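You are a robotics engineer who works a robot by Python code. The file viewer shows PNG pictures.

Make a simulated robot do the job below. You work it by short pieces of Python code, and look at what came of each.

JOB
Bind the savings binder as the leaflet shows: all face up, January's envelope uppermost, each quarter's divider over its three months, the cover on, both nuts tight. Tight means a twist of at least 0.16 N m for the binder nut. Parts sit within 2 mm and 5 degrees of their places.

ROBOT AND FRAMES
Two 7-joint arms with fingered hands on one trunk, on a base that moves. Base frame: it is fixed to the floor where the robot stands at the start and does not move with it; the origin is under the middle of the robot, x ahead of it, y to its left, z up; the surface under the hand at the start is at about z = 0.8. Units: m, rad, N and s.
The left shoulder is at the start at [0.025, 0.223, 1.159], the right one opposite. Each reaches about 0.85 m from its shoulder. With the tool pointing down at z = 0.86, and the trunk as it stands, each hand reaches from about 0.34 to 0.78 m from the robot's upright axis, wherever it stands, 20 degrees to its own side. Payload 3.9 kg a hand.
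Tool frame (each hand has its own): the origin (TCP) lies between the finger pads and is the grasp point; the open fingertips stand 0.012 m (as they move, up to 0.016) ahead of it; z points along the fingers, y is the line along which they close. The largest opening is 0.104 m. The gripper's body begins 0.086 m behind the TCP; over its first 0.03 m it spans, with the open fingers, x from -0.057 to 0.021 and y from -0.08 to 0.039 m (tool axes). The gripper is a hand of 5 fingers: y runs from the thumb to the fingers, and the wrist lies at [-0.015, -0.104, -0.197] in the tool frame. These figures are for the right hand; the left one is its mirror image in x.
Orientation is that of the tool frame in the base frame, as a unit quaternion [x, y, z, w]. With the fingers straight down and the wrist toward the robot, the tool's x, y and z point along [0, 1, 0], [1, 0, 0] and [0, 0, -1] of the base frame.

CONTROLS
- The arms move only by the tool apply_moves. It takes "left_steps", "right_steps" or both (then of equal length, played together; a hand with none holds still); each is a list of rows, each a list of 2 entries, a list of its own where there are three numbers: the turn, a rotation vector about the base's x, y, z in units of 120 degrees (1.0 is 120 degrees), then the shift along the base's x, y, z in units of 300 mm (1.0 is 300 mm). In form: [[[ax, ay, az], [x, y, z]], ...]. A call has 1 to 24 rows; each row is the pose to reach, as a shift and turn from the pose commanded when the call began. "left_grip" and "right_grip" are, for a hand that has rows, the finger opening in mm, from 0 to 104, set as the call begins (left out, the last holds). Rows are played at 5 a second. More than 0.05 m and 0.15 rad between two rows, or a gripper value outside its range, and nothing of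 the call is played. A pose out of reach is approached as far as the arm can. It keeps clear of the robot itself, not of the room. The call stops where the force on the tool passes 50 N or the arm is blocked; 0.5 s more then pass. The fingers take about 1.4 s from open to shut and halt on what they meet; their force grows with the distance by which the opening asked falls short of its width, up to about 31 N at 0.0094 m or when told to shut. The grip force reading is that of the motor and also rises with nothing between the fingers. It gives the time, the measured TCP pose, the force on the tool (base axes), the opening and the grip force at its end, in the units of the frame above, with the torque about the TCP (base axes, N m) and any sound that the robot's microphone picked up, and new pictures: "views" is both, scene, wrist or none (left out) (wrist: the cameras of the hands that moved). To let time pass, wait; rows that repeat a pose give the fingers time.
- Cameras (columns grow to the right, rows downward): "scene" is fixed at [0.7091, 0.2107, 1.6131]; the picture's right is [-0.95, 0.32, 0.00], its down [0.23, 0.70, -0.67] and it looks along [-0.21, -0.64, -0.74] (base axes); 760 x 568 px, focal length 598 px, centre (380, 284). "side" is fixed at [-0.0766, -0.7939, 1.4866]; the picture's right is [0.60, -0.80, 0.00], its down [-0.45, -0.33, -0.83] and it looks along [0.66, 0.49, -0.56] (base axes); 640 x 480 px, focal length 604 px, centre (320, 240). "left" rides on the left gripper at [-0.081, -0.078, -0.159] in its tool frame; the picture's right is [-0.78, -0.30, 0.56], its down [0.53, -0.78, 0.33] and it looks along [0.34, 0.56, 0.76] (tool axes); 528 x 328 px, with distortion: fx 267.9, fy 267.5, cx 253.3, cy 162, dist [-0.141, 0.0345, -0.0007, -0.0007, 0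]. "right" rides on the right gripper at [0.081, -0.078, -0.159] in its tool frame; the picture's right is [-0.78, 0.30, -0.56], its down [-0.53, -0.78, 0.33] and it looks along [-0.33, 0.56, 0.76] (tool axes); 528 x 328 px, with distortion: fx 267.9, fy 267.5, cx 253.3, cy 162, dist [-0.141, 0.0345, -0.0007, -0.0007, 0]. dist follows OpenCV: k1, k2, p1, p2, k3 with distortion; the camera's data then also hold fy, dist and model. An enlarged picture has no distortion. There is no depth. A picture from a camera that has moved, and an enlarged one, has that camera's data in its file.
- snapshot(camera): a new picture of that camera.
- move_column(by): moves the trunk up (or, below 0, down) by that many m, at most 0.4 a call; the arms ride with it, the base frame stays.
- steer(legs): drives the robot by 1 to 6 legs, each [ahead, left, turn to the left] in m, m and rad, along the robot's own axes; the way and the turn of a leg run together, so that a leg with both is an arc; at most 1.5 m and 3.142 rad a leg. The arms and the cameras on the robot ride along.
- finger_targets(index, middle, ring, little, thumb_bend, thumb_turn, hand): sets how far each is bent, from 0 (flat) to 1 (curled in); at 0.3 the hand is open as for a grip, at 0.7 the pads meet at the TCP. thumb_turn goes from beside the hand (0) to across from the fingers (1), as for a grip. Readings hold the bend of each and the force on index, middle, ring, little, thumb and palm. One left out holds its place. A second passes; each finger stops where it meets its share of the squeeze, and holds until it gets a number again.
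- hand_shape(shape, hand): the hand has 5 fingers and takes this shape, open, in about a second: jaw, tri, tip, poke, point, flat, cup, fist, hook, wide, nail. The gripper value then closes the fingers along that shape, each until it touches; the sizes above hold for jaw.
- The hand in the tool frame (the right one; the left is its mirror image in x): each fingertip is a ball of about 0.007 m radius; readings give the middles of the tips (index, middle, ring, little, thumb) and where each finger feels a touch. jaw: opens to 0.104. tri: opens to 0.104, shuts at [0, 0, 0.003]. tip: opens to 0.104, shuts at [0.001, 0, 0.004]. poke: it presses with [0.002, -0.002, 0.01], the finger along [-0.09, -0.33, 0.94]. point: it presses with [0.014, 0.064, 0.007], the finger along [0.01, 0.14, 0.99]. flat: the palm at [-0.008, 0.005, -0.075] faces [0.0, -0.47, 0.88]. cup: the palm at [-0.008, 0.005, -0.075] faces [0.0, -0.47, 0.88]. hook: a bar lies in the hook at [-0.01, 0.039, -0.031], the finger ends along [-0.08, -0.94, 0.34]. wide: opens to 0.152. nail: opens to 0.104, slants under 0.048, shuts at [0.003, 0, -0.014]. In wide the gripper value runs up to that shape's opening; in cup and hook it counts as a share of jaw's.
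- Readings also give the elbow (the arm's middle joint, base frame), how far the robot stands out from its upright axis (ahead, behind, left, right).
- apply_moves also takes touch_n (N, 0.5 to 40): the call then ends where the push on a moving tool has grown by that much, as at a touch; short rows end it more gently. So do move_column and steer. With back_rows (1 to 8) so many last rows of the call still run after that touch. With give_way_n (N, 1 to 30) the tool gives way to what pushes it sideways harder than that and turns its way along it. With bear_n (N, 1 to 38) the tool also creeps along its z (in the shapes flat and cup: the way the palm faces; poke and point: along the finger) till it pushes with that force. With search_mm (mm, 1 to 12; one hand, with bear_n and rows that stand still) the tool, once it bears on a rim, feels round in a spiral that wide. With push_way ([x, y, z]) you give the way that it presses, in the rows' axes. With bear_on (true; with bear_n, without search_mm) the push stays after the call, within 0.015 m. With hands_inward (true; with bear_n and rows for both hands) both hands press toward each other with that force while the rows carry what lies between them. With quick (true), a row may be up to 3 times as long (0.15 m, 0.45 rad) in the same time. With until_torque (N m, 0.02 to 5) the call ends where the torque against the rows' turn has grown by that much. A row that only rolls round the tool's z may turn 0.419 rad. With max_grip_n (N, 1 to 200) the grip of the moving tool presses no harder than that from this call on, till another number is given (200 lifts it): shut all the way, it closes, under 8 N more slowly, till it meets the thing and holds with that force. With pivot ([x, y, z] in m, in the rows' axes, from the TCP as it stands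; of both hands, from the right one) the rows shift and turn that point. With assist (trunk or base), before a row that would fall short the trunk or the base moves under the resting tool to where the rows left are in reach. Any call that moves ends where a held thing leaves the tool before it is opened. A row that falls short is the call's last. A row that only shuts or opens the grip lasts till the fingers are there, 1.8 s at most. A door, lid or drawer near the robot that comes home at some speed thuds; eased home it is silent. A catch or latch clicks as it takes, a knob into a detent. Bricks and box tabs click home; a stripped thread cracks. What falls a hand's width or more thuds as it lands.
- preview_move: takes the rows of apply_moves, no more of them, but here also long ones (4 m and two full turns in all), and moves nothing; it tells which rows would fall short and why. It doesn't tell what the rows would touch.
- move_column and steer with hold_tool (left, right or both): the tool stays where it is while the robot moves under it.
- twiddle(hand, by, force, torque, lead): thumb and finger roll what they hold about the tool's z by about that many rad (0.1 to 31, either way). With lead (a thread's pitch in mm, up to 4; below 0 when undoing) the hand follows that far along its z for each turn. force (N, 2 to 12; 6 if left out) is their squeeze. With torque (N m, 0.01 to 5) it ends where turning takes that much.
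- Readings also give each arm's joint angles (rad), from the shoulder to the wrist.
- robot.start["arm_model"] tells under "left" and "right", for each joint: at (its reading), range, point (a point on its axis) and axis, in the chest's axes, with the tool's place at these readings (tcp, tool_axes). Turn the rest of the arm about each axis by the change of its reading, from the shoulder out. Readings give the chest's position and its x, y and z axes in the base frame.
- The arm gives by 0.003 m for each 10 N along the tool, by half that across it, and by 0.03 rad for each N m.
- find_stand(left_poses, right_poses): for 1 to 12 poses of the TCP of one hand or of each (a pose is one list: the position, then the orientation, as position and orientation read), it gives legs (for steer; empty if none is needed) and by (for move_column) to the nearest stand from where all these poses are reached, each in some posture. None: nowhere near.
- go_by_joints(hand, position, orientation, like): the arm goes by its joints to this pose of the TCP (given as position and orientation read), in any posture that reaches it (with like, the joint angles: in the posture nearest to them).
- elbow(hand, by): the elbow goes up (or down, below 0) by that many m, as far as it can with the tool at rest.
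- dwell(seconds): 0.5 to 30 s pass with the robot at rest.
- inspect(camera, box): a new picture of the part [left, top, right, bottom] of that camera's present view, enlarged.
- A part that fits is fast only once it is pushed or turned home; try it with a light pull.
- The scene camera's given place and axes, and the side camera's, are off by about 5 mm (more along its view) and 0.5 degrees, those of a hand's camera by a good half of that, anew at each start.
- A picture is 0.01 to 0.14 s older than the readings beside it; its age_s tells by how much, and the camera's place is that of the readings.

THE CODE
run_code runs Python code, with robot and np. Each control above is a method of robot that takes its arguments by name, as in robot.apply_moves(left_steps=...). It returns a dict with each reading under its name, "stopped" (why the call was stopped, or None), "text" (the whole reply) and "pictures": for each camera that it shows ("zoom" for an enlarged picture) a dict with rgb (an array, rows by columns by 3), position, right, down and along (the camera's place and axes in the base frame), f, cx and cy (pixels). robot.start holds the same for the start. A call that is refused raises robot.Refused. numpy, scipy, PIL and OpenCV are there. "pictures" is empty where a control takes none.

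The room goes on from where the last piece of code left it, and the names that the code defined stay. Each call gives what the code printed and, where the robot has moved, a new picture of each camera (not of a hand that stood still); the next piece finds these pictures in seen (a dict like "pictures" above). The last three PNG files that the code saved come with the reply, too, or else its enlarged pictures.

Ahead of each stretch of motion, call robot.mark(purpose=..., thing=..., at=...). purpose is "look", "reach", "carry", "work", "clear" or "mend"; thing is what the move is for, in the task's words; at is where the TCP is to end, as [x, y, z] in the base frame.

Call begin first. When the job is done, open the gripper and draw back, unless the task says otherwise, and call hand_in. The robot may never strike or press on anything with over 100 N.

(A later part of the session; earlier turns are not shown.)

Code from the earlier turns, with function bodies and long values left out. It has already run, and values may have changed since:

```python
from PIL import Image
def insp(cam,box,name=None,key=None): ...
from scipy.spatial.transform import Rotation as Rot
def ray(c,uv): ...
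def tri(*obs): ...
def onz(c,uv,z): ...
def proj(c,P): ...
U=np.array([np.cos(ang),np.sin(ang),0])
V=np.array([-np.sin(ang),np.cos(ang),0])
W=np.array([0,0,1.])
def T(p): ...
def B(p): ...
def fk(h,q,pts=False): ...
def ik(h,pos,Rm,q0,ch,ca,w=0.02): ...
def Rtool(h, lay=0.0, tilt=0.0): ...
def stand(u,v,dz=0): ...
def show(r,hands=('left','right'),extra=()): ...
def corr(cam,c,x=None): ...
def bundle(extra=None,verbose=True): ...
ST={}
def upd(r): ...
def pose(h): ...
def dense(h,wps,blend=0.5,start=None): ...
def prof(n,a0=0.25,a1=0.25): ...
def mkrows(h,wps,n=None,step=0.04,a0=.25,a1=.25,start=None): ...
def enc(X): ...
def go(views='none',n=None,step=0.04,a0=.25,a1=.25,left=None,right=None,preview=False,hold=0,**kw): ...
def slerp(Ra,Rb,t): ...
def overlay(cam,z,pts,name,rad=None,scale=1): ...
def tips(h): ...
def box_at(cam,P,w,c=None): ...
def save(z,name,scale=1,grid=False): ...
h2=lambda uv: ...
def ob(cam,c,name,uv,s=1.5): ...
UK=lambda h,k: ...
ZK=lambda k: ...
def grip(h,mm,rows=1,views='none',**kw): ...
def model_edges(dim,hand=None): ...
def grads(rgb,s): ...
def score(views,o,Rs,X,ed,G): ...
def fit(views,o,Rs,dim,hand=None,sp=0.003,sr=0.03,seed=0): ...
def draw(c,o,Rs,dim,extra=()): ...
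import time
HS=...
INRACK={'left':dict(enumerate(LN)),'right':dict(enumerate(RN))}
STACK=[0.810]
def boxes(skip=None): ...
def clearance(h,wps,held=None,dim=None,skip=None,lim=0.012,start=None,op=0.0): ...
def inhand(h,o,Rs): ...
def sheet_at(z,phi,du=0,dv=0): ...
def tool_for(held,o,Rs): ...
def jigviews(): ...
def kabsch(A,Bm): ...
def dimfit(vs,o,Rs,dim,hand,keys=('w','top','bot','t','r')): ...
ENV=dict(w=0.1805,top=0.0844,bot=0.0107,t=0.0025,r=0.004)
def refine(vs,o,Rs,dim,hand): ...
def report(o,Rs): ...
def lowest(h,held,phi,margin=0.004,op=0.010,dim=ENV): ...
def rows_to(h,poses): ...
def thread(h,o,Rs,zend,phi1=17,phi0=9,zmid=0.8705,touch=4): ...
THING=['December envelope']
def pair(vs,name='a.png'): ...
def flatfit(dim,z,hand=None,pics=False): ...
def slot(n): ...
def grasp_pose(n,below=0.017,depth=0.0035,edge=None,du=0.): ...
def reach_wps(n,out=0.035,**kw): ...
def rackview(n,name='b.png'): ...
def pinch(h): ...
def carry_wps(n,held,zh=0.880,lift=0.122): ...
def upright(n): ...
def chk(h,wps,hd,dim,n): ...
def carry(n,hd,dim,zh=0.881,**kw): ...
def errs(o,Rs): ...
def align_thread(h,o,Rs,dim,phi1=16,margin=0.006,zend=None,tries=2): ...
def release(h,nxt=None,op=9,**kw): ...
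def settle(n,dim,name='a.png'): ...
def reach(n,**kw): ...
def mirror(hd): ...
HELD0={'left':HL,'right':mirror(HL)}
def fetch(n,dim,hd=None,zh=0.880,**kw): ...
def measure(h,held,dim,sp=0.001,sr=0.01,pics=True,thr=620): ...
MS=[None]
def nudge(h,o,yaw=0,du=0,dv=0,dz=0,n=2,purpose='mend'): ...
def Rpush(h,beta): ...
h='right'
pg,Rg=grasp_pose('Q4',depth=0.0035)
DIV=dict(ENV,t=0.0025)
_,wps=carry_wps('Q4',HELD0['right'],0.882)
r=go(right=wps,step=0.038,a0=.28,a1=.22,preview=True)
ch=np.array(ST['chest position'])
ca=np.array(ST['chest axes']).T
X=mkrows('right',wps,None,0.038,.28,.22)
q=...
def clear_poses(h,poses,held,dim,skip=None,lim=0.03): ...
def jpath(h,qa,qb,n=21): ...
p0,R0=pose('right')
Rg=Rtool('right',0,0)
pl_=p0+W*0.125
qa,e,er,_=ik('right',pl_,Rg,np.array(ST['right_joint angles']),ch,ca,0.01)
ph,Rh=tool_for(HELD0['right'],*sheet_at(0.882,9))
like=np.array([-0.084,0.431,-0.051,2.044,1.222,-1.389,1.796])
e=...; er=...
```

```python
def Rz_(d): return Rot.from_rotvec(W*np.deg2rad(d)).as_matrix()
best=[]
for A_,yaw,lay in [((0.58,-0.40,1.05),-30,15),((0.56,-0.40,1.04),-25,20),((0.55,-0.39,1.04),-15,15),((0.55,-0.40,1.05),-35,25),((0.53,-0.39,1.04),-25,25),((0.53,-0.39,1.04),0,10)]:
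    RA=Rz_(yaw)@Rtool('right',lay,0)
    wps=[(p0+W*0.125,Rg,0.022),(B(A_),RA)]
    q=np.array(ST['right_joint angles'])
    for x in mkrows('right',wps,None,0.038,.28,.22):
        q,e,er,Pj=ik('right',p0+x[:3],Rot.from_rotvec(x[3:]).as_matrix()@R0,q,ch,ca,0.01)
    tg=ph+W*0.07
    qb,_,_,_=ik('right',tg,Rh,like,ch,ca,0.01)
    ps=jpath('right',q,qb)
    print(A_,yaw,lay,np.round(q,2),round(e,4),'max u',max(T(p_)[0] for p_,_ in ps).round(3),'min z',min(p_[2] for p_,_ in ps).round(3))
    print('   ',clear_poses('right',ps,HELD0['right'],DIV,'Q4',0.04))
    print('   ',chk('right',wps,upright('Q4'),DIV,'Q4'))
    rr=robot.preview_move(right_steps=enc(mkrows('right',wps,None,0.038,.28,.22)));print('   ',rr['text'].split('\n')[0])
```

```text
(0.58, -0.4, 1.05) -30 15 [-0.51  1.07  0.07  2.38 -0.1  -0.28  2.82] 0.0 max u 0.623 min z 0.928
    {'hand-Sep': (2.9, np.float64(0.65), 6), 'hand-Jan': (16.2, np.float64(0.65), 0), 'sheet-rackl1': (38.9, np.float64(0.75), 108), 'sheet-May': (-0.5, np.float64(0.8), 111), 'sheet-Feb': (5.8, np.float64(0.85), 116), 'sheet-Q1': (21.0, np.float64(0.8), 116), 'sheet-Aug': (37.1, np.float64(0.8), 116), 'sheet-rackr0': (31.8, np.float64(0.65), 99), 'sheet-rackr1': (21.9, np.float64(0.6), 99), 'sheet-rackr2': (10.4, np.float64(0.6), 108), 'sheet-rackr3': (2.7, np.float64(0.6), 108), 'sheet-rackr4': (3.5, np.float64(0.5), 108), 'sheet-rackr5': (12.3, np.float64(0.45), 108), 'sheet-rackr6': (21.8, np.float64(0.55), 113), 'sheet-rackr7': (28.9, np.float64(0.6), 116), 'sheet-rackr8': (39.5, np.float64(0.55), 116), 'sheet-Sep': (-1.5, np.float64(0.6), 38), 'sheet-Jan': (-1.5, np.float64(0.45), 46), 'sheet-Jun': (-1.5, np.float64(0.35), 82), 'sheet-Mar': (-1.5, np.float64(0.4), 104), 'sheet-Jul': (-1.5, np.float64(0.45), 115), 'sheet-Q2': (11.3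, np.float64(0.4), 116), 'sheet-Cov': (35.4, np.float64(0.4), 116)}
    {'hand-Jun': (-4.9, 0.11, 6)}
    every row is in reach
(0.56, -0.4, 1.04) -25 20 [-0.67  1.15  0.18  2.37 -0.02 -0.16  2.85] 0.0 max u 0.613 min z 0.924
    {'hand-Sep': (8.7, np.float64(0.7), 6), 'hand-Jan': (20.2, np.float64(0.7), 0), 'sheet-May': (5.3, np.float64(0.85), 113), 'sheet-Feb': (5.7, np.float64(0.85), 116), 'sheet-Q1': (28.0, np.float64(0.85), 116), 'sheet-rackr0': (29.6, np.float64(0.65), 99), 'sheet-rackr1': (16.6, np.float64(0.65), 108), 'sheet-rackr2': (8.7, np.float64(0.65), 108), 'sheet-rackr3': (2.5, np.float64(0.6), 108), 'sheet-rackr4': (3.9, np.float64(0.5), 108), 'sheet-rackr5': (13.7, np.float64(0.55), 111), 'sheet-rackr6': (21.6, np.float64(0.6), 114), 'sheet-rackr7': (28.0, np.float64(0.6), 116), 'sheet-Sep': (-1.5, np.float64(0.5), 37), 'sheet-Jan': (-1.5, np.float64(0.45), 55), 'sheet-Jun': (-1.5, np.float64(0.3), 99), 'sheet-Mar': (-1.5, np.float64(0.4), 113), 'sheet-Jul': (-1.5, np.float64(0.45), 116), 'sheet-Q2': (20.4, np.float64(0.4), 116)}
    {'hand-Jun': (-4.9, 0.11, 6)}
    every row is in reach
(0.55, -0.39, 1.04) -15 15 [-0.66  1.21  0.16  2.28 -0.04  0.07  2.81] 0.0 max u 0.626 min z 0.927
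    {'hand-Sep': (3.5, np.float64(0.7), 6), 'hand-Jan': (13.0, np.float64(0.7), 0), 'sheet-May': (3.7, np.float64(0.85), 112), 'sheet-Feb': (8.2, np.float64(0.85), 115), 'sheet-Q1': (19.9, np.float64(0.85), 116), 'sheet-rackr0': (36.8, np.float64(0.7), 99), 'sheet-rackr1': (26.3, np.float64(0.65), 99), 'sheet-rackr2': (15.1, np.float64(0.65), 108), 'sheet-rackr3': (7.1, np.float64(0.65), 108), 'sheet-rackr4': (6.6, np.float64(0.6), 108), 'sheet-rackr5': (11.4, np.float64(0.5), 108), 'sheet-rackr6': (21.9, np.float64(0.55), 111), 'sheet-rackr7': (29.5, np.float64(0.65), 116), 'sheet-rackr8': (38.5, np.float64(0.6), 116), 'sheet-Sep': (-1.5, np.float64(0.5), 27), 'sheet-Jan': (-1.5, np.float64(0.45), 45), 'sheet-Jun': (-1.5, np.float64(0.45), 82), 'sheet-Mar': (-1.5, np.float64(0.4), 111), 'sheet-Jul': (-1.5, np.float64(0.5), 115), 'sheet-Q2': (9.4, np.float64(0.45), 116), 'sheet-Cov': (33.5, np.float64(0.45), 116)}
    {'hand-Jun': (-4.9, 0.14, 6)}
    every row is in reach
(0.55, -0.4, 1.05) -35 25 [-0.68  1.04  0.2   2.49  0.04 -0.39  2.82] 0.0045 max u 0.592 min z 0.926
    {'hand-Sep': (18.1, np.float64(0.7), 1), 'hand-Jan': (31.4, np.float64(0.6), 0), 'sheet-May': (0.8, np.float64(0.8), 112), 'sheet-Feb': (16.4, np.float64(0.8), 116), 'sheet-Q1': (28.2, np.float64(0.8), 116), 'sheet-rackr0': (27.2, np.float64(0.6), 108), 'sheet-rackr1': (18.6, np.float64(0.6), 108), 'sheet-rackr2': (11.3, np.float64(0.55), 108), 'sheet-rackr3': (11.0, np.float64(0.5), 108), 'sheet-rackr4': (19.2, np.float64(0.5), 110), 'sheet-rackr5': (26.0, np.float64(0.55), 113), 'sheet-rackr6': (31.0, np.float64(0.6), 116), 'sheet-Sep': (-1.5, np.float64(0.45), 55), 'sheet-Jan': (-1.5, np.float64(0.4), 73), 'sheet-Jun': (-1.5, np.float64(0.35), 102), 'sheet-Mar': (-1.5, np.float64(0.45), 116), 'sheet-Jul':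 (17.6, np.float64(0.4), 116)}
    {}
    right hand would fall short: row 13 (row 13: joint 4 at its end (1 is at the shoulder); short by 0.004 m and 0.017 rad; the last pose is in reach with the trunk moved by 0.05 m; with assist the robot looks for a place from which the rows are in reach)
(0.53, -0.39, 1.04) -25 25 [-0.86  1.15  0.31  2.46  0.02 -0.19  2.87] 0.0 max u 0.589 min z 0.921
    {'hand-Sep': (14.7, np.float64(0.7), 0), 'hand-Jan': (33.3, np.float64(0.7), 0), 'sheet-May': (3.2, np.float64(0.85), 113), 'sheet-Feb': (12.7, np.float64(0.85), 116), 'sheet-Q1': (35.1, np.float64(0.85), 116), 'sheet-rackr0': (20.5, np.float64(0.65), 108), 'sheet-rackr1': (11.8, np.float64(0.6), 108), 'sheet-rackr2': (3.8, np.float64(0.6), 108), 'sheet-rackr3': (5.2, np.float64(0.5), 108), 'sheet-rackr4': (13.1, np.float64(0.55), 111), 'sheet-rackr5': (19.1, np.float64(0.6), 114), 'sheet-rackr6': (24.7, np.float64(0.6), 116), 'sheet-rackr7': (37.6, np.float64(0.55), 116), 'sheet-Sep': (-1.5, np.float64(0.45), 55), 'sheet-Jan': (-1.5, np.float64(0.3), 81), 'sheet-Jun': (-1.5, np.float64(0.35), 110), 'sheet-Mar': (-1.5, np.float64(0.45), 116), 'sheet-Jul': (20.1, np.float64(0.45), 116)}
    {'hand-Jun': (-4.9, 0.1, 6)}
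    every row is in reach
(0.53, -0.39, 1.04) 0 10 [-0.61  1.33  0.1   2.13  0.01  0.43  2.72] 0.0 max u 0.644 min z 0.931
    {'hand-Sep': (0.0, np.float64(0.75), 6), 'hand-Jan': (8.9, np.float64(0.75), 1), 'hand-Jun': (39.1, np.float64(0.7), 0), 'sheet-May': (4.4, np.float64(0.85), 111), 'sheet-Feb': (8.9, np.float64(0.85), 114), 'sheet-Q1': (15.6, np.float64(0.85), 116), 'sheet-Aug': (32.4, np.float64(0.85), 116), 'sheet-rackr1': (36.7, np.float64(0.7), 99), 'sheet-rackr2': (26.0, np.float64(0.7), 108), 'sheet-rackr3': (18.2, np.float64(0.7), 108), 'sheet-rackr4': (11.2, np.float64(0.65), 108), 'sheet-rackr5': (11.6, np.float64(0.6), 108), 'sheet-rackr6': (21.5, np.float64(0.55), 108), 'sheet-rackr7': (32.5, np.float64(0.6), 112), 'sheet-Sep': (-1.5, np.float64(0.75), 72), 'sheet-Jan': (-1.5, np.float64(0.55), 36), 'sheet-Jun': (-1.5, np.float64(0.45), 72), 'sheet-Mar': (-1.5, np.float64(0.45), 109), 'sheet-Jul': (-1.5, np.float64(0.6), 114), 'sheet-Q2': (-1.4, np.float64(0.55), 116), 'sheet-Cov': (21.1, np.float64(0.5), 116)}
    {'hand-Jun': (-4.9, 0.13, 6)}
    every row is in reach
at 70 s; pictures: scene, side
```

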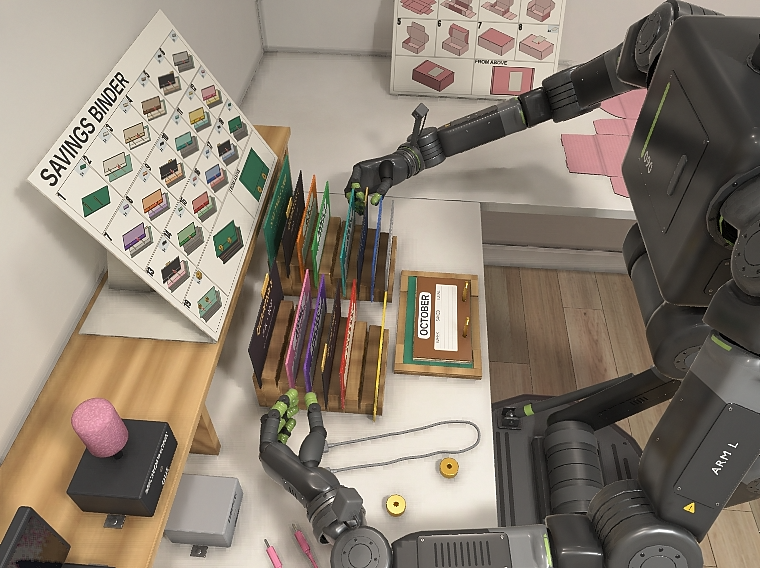

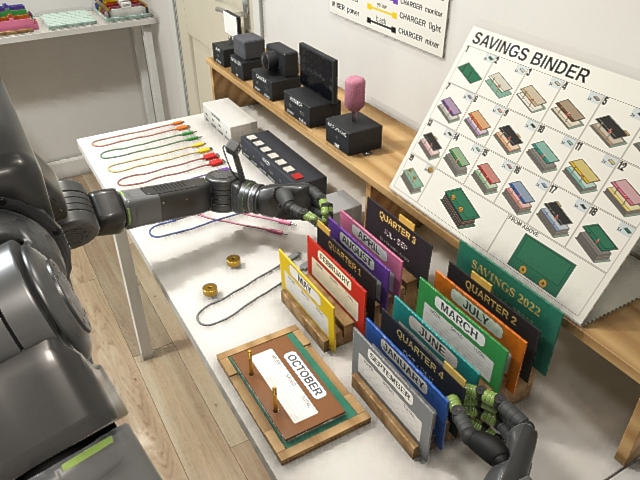

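```python
cands=[]
for A_,yaw,lay,A2,yaw2,lay2 in [((0.59,-0.39,1.04),-32,8,(0.555,-0.31,1.02),-12,45),((0.59,-0.385,1.04),-40,5,(0.555,-0.31,1.02),-15,45),((0.60,-0.39,1.05),-35,15,(0.555,-0.31,1.03),-15,55),((0.58,-0.37,1.04),-35,0,(0.55,-0.30,1.02),-10,35)]:
    wps=[(p0+W*0.125,Rg,0.022),(B(A_),Rz_(yaw)@Rtool('right',lay,0),0.03),(B(A2),Rz_(yaw2)@Rtool('right',lay2,0),0.05),(ph+W*0.04,slerp(Rz_(yaw2)@Rtool('right',lay2,0),Rh,0.9),0.03),(ph,Rh)]
    X=mkrows('right',wps,24,0.038,.2,.15);q=np.array(ST['right_joint angles']);Q=[]
    for x in X:
        q,e,er,Pj=ik('right',p0+x[:3],Rot.from_rotvec(x[3:]).as_matrix()@R0,q,ch,ca,0.01);Q.append(np.r_[q,e])
    Q=np.array(Q);print(A_,yaw,'maxrot',np.max(np.linalg.norm(np.diff(X[:,3:],axis=0),axis=1)).round(3),'maxerr',Q[:,7].max().round(4),'max dq',np.abs(np.diff(Q[:,:7],axis=0)).max(0).round(2),'end',Q[-1].round(2))
    print('  J6',Q[:,5].round(2));print('  J7',Q[:,6].round(2))
    print('   ',chk('right',wps,upright('Q4'),dict(DIV,top=0.096),'Q4'))
    rr=robot.preview_move(right_steps=enc(X));print('   ',rr['text'].split('\n')[0]);cands.append((wps,X))
```

```text
(0.59, -0.39, 1.04) -32 maxrot 0.112 maxerr 0.0 max dq [0.18 0.09 0.16 0.16 0.28 0.18 0.18] end [ 0.44  1.08 -0.97  1.97  1.77 -0.67  1.84  0.  ]
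  J6 [ 0.79  0.76  0.72  0.67  0.61  0.44  0.27  0.1  -0.07 -0.25 -0.31 -0.33 -0.32 -0.31 -0.3  -0.29 -0.31 -0.36 -0.42 -0.5  -0.59 -0.64 -0.66 -0.67]
  J7 [2.63 2.65 2.69 2.75 2.81 2.8  2.76 2.74 2.73 2.72 2.76 2.8  2.82 2.81 2.73 2.59 2.41 2.23 2.11 2.02 1.97 1.92 1.87 1.84]
    {}
    every row is in reach
(0.59, -0.385, 1.04) -40 maxrot 0.123 maxerr 0.0 max dq [0.18 0.1  0.15 0.16 0.27 0.2  0.18] end [ 0.36  1.05 -0.86  1.97  1.72 -0.72  1.86  0.  ]
  J6 [ 0.79  0.76  0.71  0.66  0.57  0.37  0.19  0.01 -0.17 -0.34 -0.46 -0.48 -0.48 -0.46 -0.43 -0.4  -0.38 -0.39 -0.44 -0.52 -0.62 -0.69 -0.71 -0.72]
  J7 [2.63 2.66 2.7  2.76 2.82 2.77 2.73 2.7  2.68 2.64 2.65 2.69 2.73 2.75 2.75 2.7  2.58 2.4  2.22 2.09 2.01 1.94 1.89 1.86]
    {}
    every row is in reach
(0.6, -0.39, 1.05) -35 maxrot 0.113 maxerr 0.0 max dq [0.15 0.08 0.12 0.16 0.23 0.18 0.16] end [ 0.33  1.03 -0.82  1.97  1.71 -0.74  1.86  0.  ]
  J6 [ 0.79  0.76  0.72  0.67  0.61  0.44  0.26  0.09 -0.09 -0.27 -0.45 -0.47 -0.46 -0.44 -0.43 -0.42 -0.44 -0.46 -0.51 -0.58 -0.67 -0.72 -0.74 -0.74]
  J7 [2.63 2.66 2.69 2.75 2.82 2.82 2.8  2.8  2.81 2.82 2.84 2.87 2.89 2.88 2.83 2.73 2.6  2.44 2.27 2.13 2.03 1.95 1.89 1.86]
    {}
    every row is in reach
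(0.58, -0.37, 1.04) -35 maxrot 0.12 maxerr 0.0 max dq [0.2  0.11 0.2  0.18 0.29 0.2  0.19] end [ 0.54  1.11 -1.1   1.97  1.82 -0.61  1.82  0.  ]
  J6 [ 0.79  0.76  0.72  0.66  0.58  0.38  0.19  0.02 -0.15 -0.31 -0.34 -0.35 -0.33 -0.3  -0.27 -0.25 -0.25 -0.28 -0.34 -0.43 -0.51 -0.58 -0.6  -0.61]
  J7 [2.63 2.66 2.7  2.76 2.82 2.76 2.7  2.66 2.61 2.59 2.63 2.68 2.71 2.72 2.68 2.58 2.42 2.23 2.08 1.99 1.94 1.89 1.84 1.82]
    {}
    every row is in reach
at 70 s; pictures: scene, side
```

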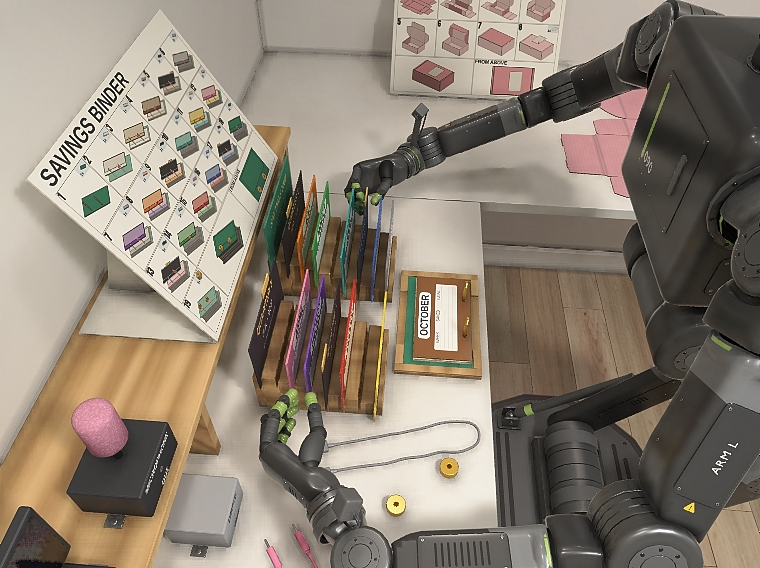

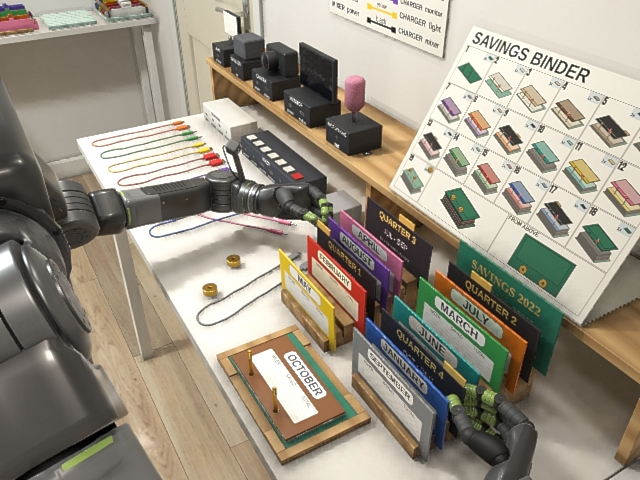

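```python
wps,X=cands[1]
robot.mark(purpose='reach',thing=THING[0],at=pose('right')[0].tolist())
if pinch('right'):
    del INRACK['right'][2]
    robot.mark(purpose='carry',thing=THING[0],at=ph.tolist())
    r=upd(robot.apply_moves(right_steps=enc(X)));show(r,('right',));print(r['right_fingertips'],r.get('right_touch'))
    o,Rs=measure('right',HELD0['right'],DIV,0.003,0.03,thr=500);print(inhand('right',o,Rs))
```

```text
pinch [8.1, 4.1, 4.0, 0.0, 14.6, 0.0] 0.0 [[0.0058, 0.0022, 0.003], [-0.0113, 0.0023, 0.0044], [-0.0284, 0.0021, 0.0005], None, [0.0003, 0.0002, 0.0015]] None
t 76.7 stopped None
right T [ 0.5368 -0.2895  0.893 ] q [0.7, -0.09, 0.212, -0.676] F [-0.3  0.6  0.6] M [0.02 0.01 0.  ] open 0.0 gf 20.0 ff [14.3, 3.7, 3.6, 0.0, 21.3, 0.0]
   j [0.316, 1.033, -0.805, 1.979, 1.707, -0.75, 1.868] elb [ 0.269 -0.678  1.054]
[[0.0113, 0.0039, 0.003], [-0.0114, 0.0057, 0.0027], [-0.0276, 0.0052, 0.0016], [-0.0425, 0.0036, -0.0121], [0.0016, -0.0061, 0.0025]] [[0.0114, 0.0005, 0.0037], [-0.0107, 0.001, 0.0044], [-0.028, 0.0004, 0.0016], None, [0.0011, -0.0023, 0.0033]]
score 665 holes-posts mm L [ 5.2  2.2 15.3] R [ 2.8  2.3 15.8] phi 8.6 psi -0.4 yaw -1.8
(array([-0.0672,  0.0009,  0.0883]), array([[ 0.9997, -0.0033,  0.0257],
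       [ 0.0257,  0.0098, -0.9996],
       [ 0.0031,  0.9999,  0.0098]]))
at 77 s; pictures: scene, right, side, a.png
```

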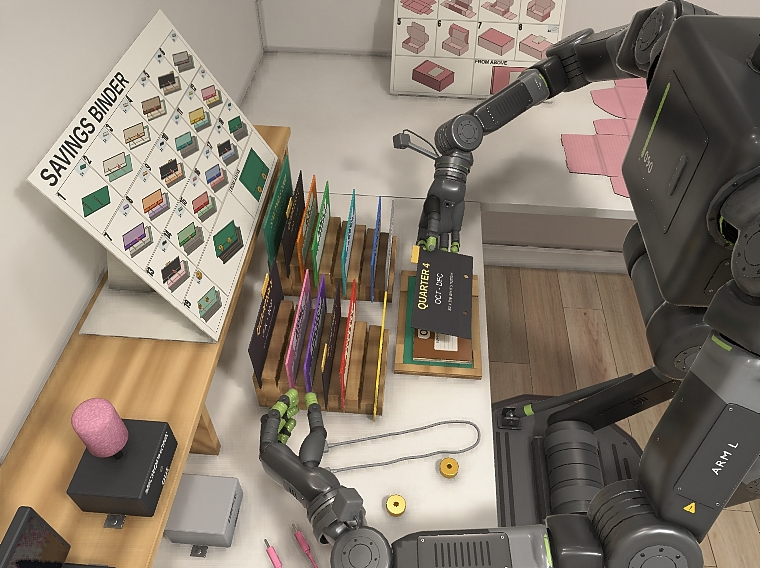

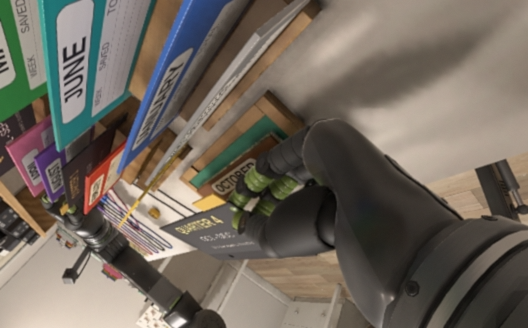

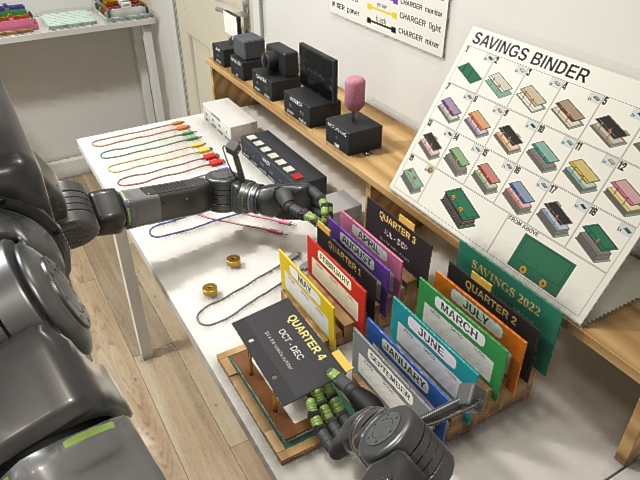

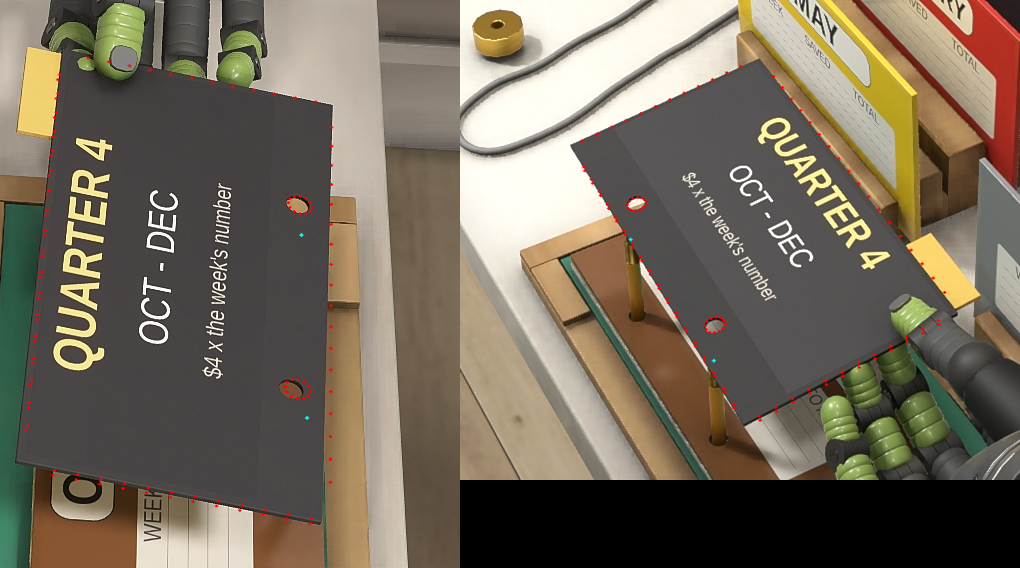

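```python
for i in range(2):
    o,Rs=measure('right',HELD0['right'],DIV,0.003,0.03,thr=500);print(inhand('right',o,Rs)[0],[c['age_s'] for c in MS[0][3]])
```

```text
score 666 holes-posts mm L [ 5.2  2.2 15.3] R [ 2.8  2.4 15.8] phi 8.6 psi -0.3 yaw -1.7
[-0.0673  0.0009  0.0883] [0.035, 0.047]
score 664 holes-posts mm L [ 5.2  2.2 15.3] R [ 2.8  2.4 15.8] phi 8.6 psi -0.3 yaw -1.8
[-0.0673  0.0009  0.0883] [0.035, 0.047]
at 77 s; pictures: a.png
```

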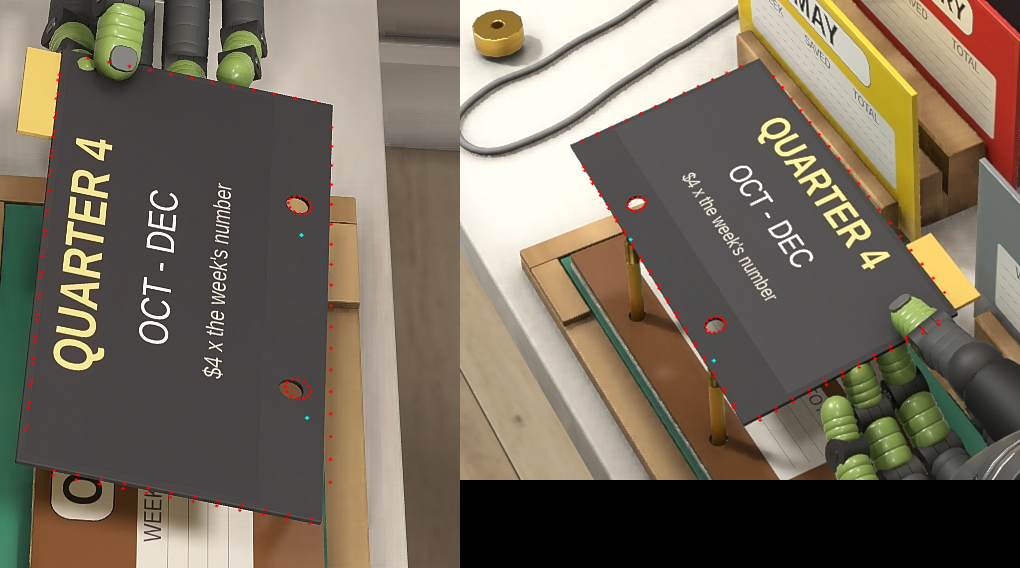

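```python
vs=MS[0][3]
pk=[((196,462),(334,58),(.0844,.09025)),((501,521),(151,145),(-.0107,.09025)),((512,103),(325,421),(-.0107,-.09025)),((478,204),(295,325),(0,-.04)),((472,388),(216,204),(0,.04))]
Pm=np.array([tri((vs[0],a_),(vs[1],b_))[0] for a_,b_,_ in pk]);A=np.array([[*m,.00125] for _,_,m in pk])
om,Rm_=kabsch(A,Pm);print(((Pm-om)@Rm_-A)*1000);report(om,Rm_)
o3,Rs3,d3,sc=dimfit(vs,om,Rm_,DIV,'right');print(d3,sc);report(o3,Rs3)
def fit(views,o,Rs,dim,hand=None,sp=0.003,sr=0.03,seed=0,reps=4):
    rng=np.random.default_rng(seed);ed=model_edges(dim,hand);best=None
    GG={s:[grads(c['rgb'],s) for c in views] for s in (5.,3.,1.8,1.)}
    def cem(mu,C,sched):
        for s,its,N in sched:
            for it in range(its):
                X=rng.multivariate_normal(mu,C,N);sc=score(views,o,Rs,X,ed,GG[s]);el=X[np.argsort(-sc)[:N//8]]
                C=0.35*C+0.65*((el-mu).T@(el-mu)/len(el));mu=el.mean(0)
        return score(views,o,Rs,mu[None],ed,GG[1.])[0],mu
    for rep in range(reps):
        c=cem(np.zeros(6),np.diag(np.r_[[sp]*3,[sr]*3]**2),((5.,4,400),(3.,4,300),(1.8,5,160),(1.,6,160)))
        if best is None or c[0]>best[0]:best=c
    # hop along each camera's line of sight, where the other camera may have caught a wrong edge
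    for rnd in range(2):
        imp=False
        for v,c in enumerate(views):
            d=o+best[1][:3]-c['position'];d/=np.linalg.norm(d);e1=np.cross(d,W);e1/=np.linalg.norm(e1);e2=np.cross(d,e1)
            A_=np.c_[np.r_[d*.004,0,0,0],np.r_[0,0,0,e1*.025],np.r_[0,0,0,e2*.025]]
            k=cem(best[1],A_@A_.T+np.diag(np.r_[[.0003]*3,[.003]*3]**2),((3.,3,400),(1.8,5,200),(1.,7,160)))
            if k[0]>best[0]+5:imp=True
            if k[0]>best[0]:best=k
        if not imp:break
    sc,mu=best
    return o+mu[:3],Rot.from_rotvec(mu[3:]).as_matrix()@Rs,sc
t0=time.time()
o,Rs=measure('right',HELD0['right'],DIV,0.003,0.03,thr=500);print(time.time()-t0)
```

```text
[[-0.5329  0.5175  0.0772]
 [ 0.7544  0.1948  0.2098]
 [-0.1626 -0.1227  0.3995]
 [-0.1325 -0.4313 -0.4701]
 [ 0.0735 -0.1584 -0.2164]]
holes-posts mm L [ 5.9  2.3 15.2] R [ 3.1  2.5 16.1] phi 8.9 psi -0.7 yaw -2.0
{'w': np.float64(0.1825295746547625), 'top': np.float64(0.08508094813454596), 'bot': np.float64(0.011244132960829017), 't': np.float64(1.6800762628792557e-06), 'r': np.float64(0.0032016361763851763)} 761.7662258691257
holes-posts mm L [ 5.9  2.3 16. ] R [ 2.7  2.5 16.3] phi 8.7 psi -0.2 yaw -2.3
score 665 holes-posts mm L [ 5.2  2.2 15.3] R [ 2.8  2.4 15.8] phi 8.6 psi -0.3 yaw -1.7
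12.58280086517334
at 77 s; pictures: a.png
```

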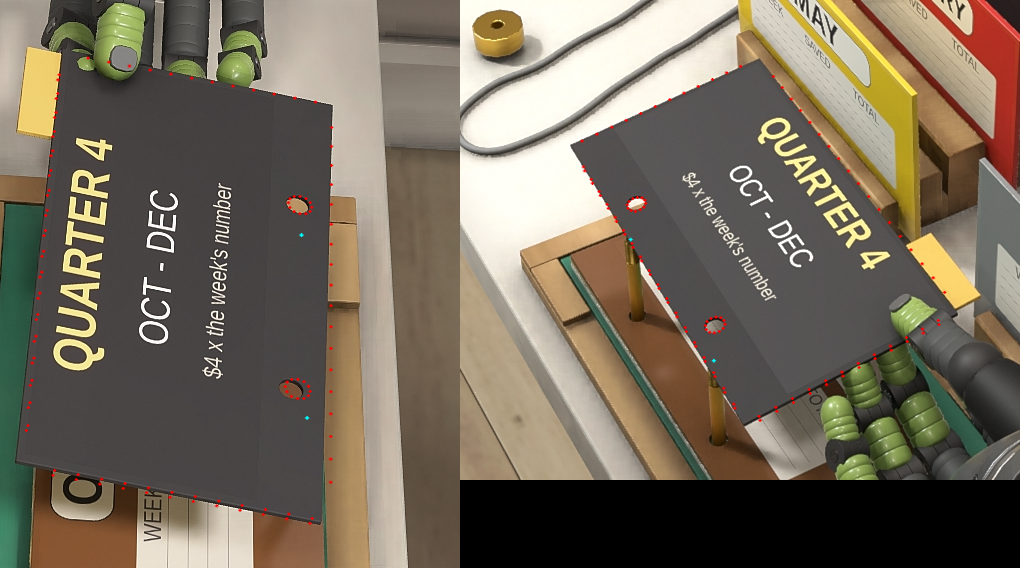

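```python
r=upd(robot.dwell(seconds=0.5));print(r['time_s'],r['right_fingertips'],r['right_finger forces'])
o,Rs=measure('right',inhand('right',o,Rs),DIV,0.003,0.03,thr=500);print(inhand('right',o,Rs))
```

```text
77.2 [[0.006, 0.0066, 0.0039], [-0.0107, 0.0067, 0.0045], [-0.0266, 0.0044, 0.0001], [-0.0425, 0.0036, -0.0121], [-0.0005, -0.0049, 0.0012]] [11.0, 4.5, 2.5, 0.0, 17.3, 0.1]
score 753 holes-posts mm L [13.6  2.3 -3.6] R [ 5.1  4.1 10.5] phi 5.4 psi -10.2 yaw -6.1
(array([-0.0648,  0.0121,  0.0899]), array([[ 0.995 ,  0.0357,  0.0931],
       [ 0.0848,  0.1873, -0.9786],
       [-0.0524,  0.9817,  0.1833]]))
at 77 s; pictures: scene, side, a.png
```

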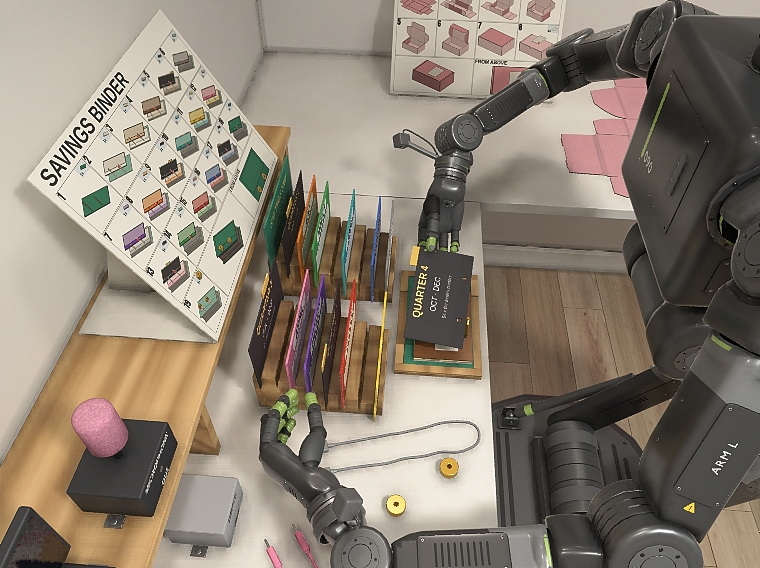

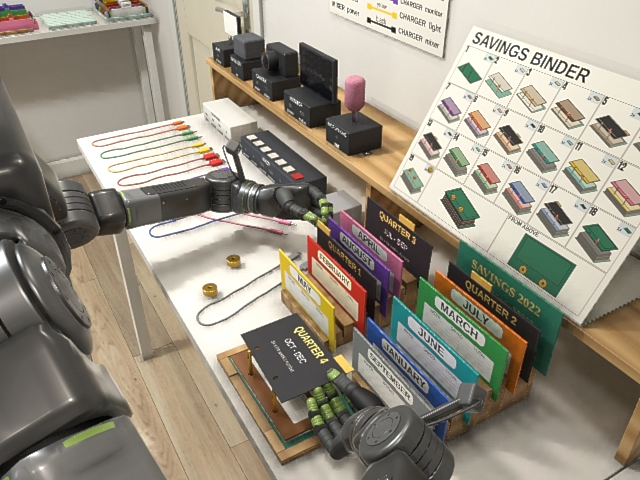

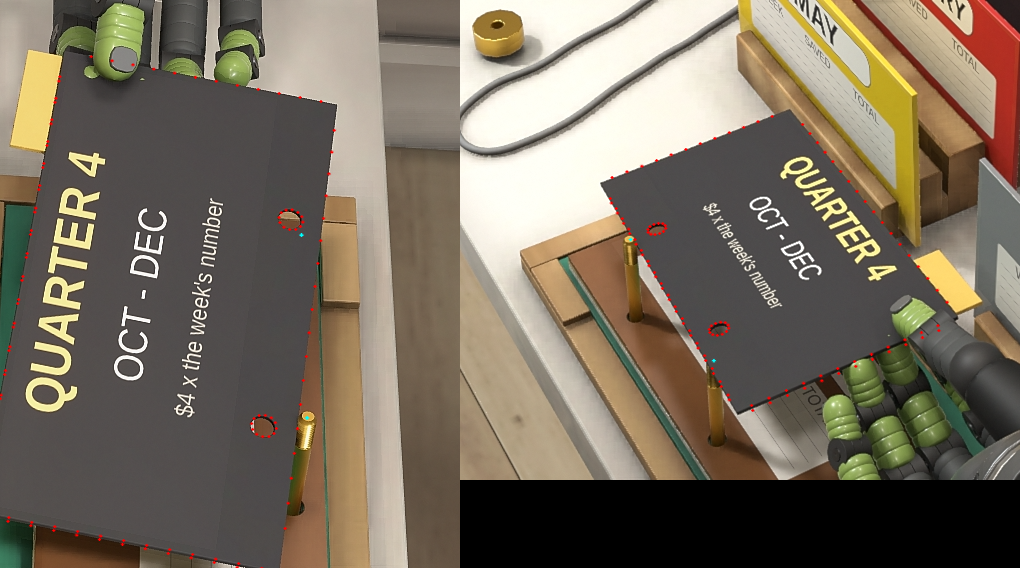

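```python
held=inhand('right',o,Rs);p,Rm=pose('right')
ph,Rh=tool_for(held,*sheet_at(0.876,9))
R1=Rot.from_rotvec(U*np.deg2rad(9)).as_matrix()@Rm
print(T(R1@held[1][:,1]))
wps=[(p+W*0.004,R1,0.01),(ph,Rh)]
print(clearance('right',wps,lim=0.01))
robot.mark(purpose='mend',thing=THING[0],at=ph.tolist())
r=go(right=wps,n=6,max_grip_n=12);show(r,('right',));print(r['right_fingertips'],r.get('right_touch'))
o,Rs=measure('right',held,DIV,0.003,0.03,thr=500);h1=inhand('right',o,Rs);print(h1,np.rad2deg(Rot.from_matrix(h1[1]@held[1].T).as_rotvec()))
```

```text
[ 0.1095  0.9937 -0.0219]
{}
t 79.4 stopped None
right T [ 0.5364 -0.2886  0.8894] q [-0.644, 0.019, -0.212, 0.735] F [0.3 0.6 0.3] M [-0.01  0.01  0.  ] open 0.0 gf 11.9 ff [6.8, 1.8, 1.7, 0.0, 10.2, 0.1]
   j [0.26, 0.941, -0.738, 1.805, 2.007, -0.85, 1.424] elb [ 0.267 -0.66   1.026]
[[0.0066, 0.0062, 0.004], [-0.0107, 0.0064, 0.0029], [-0.0276, 0.004, -0.0006], [-0.0425, 0.0036, -0.0121], [-0.0007, -0.0052, 0.0032]] [[0.0058, 0.0013, 0.0054], [-0.0101, -0.0005, 0.0031], [-0.0275, -0.001, 0.0005], None, [-0.0009, -0.0011, 0.0019]]
score 801 holes-posts mm L [-5.2 -1.1 14.6] R [-2.4 -0.9 12.6] phi 10.1 psi 1.4 yaw 2.0
(array([-0.0672,  0.0099,  0.0891]), array([[ 0.9973,  0.0167,  0.0713],
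       [ 0.0679,  0.1541, -0.9857],
       [-0.0275,  0.9879,  0.1526]])) [ 1.8986 -1.2881 -1.0493]
at 79 s; pictures: scene, right, side, a.png
```

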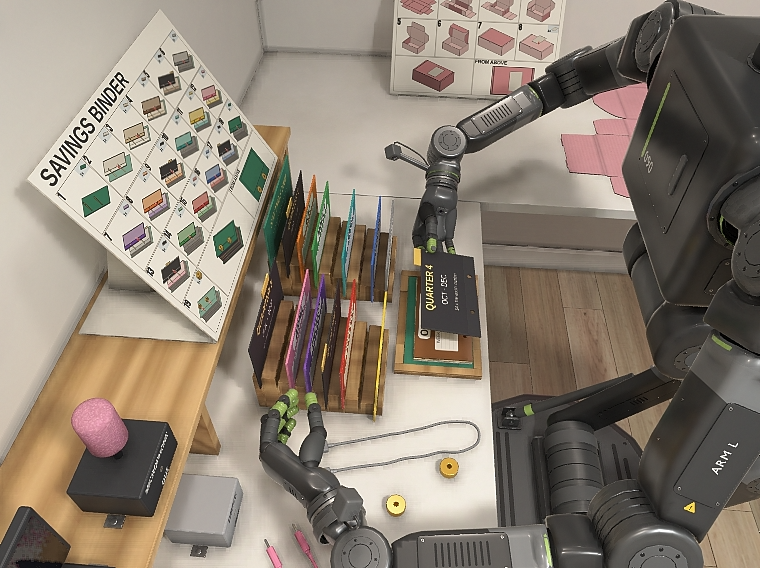

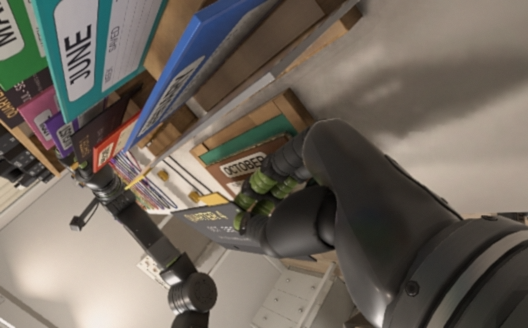

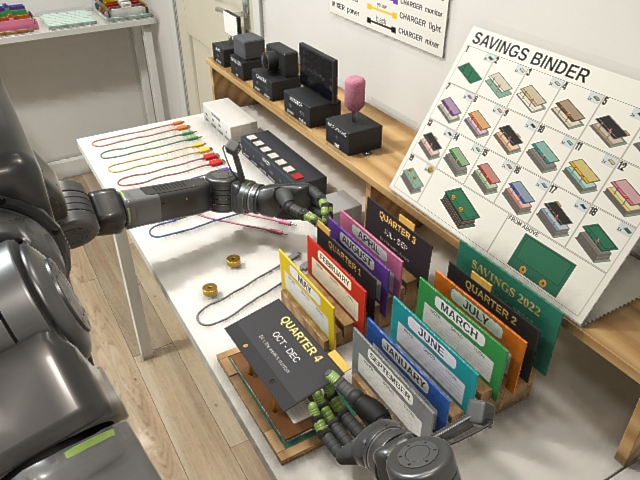

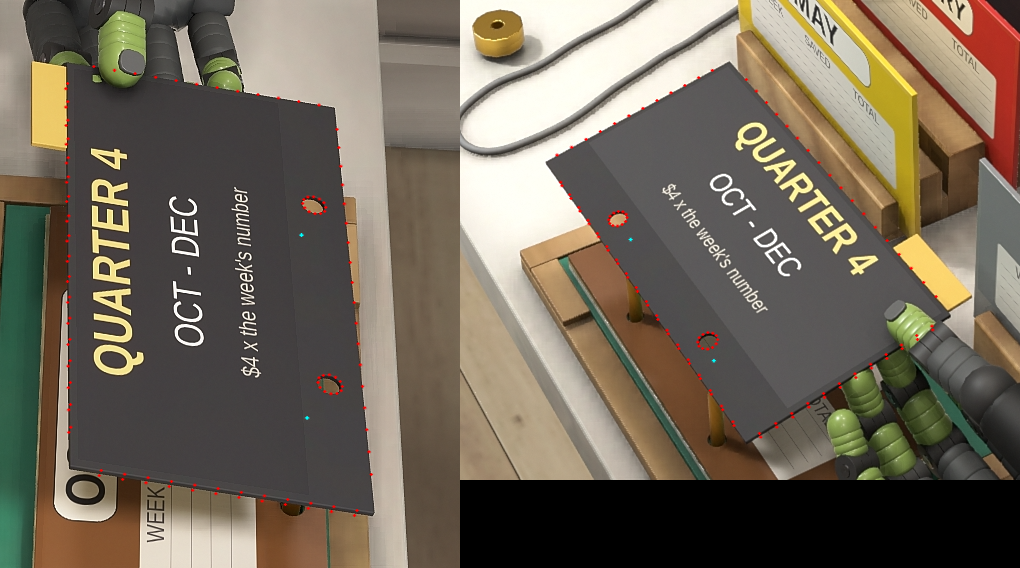

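```python
o,Rs,held,ok=align_thread('right',o,Rs,DIV,phi1=19,margin=0.004)
```

```text
score 745 holes-posts mm L [1.4 0.6 6.8] R [1.  0.7 6.4] phi 8.9 psi 0.3 yaw -0.2
 in-hand change mm [-0.1 -1.6 -0.2] deg [-0.  -0.   0.4] [0.0066, 0.0062, 0.004]
score 737 holes-posts mm L [1.8 0.7 4.5] R [0.9 0.8 4.5] phi 9.4 psi -0.0 yaw -0.7
 in-hand change mm [ 0.7  2.  -1.2] deg [ 0.   0.5 -0.6] [0.0066, 0.0062, 0.004]
zend 0.854
t 82.9 stopped None
right T [ 0.5329 -0.2907  0.8771] q [-0.659, -0.028, -0.263, 0.704] F [-0.7  0.3  0.1] M [-0.02 -0.02  0.01] open 0.0 gf 12.2 ff [6.8, 1.9, 1.4, 0.0, 9.9, 0.0]
   j [0.187, 0.942, -0.707, 1.831, 1.96, -0.747, 1.295] elb [ 0.253 -0.663  1.026]
score 735 holes-posts mm L [-1.  -0.5 -9.2] R [-1.  -0.4 -9.8] phi 19.0 psi 0.4 yaw 0.0
threaded True
at 83 s; pictures: scene, right, side, a.png
```

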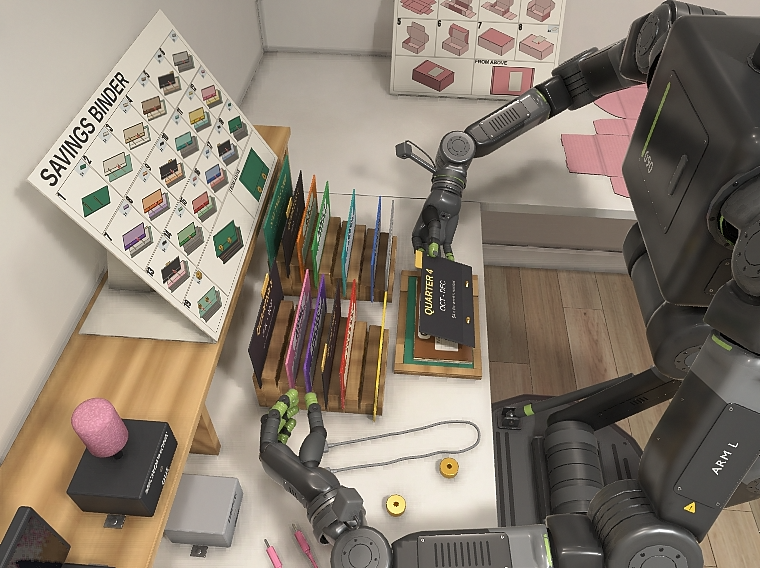

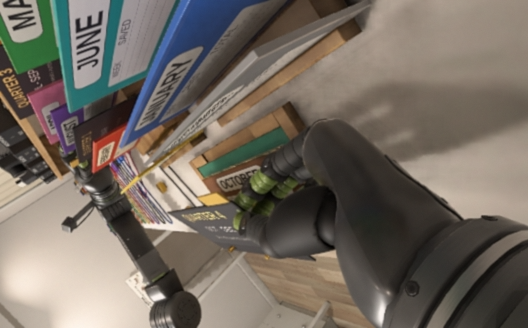

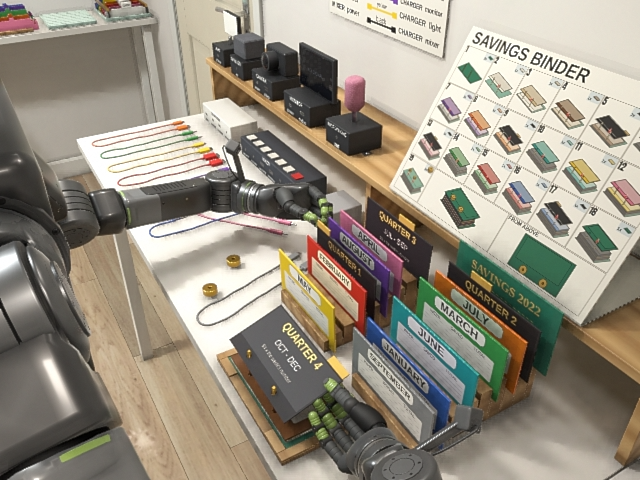

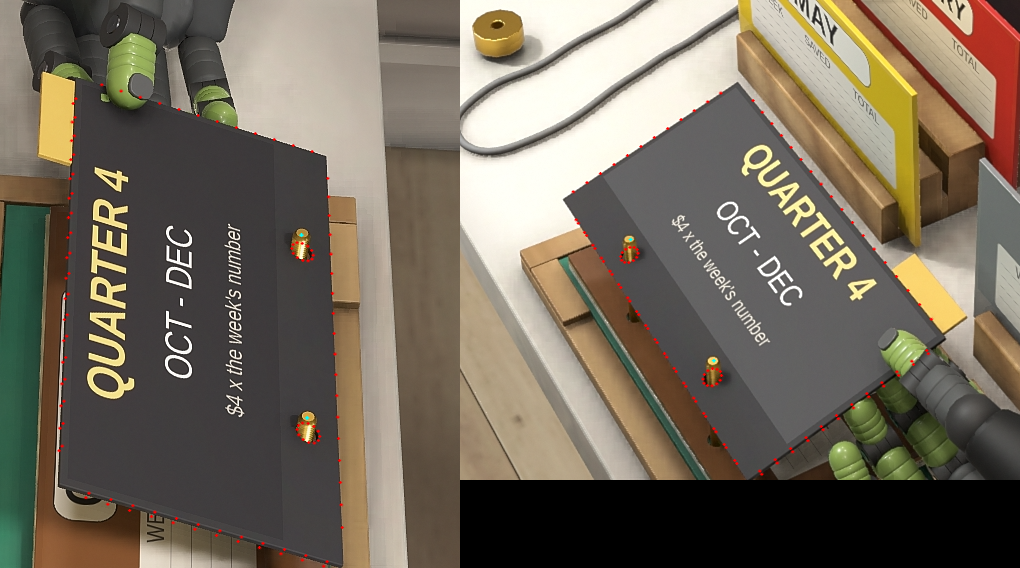

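```python
r=release('right')
def settle(n,dim,name='a.png',hand=None):
    o,Rs,vs=flatfit(dim,STACK[0]+dim['t']/2,hand)
    pair([dict(rgb=draw(c,o,Rs,dim)) for c in vs],name)
    top=o[2]+dim['t']/2
    if abs(top-STACK[0]-dim['t'])<0.0015: STACK[0]=top;print(n,'stack top %.4f'%STACK[0])
    else: print(n,'NOT SEATED?',top)
settle('Q4',DIV)
```

```text
t 85.1 stopped None
right T [ 0.5326 -0.3309  0.8797] q [-0.659, -0.031, -0.264, 0.704] F [ 0.1 -0.3 -0.4] M [ 0.   -0.03 -0.01] open 0.0068 gf 0.0 ff [0.0, 0.0, 0.0, 0.1, 0.0, 0.0]
   j [0.129, 1.002, -0.621, 1.791, 2.077, -0.817, 1.175] elb [ 0.24  -0.674  1.035]
lying: score 779 mid z 0.8195 holes-posts mm L [  0.1  -0.8 -45.4] R [ -1.2  -0.7 -45.6] phi 0.1 psi 0.1 yaw -0.9
Q4 stack top 0.8208
at 85 s; pictures: scene, right, side, a.png
```

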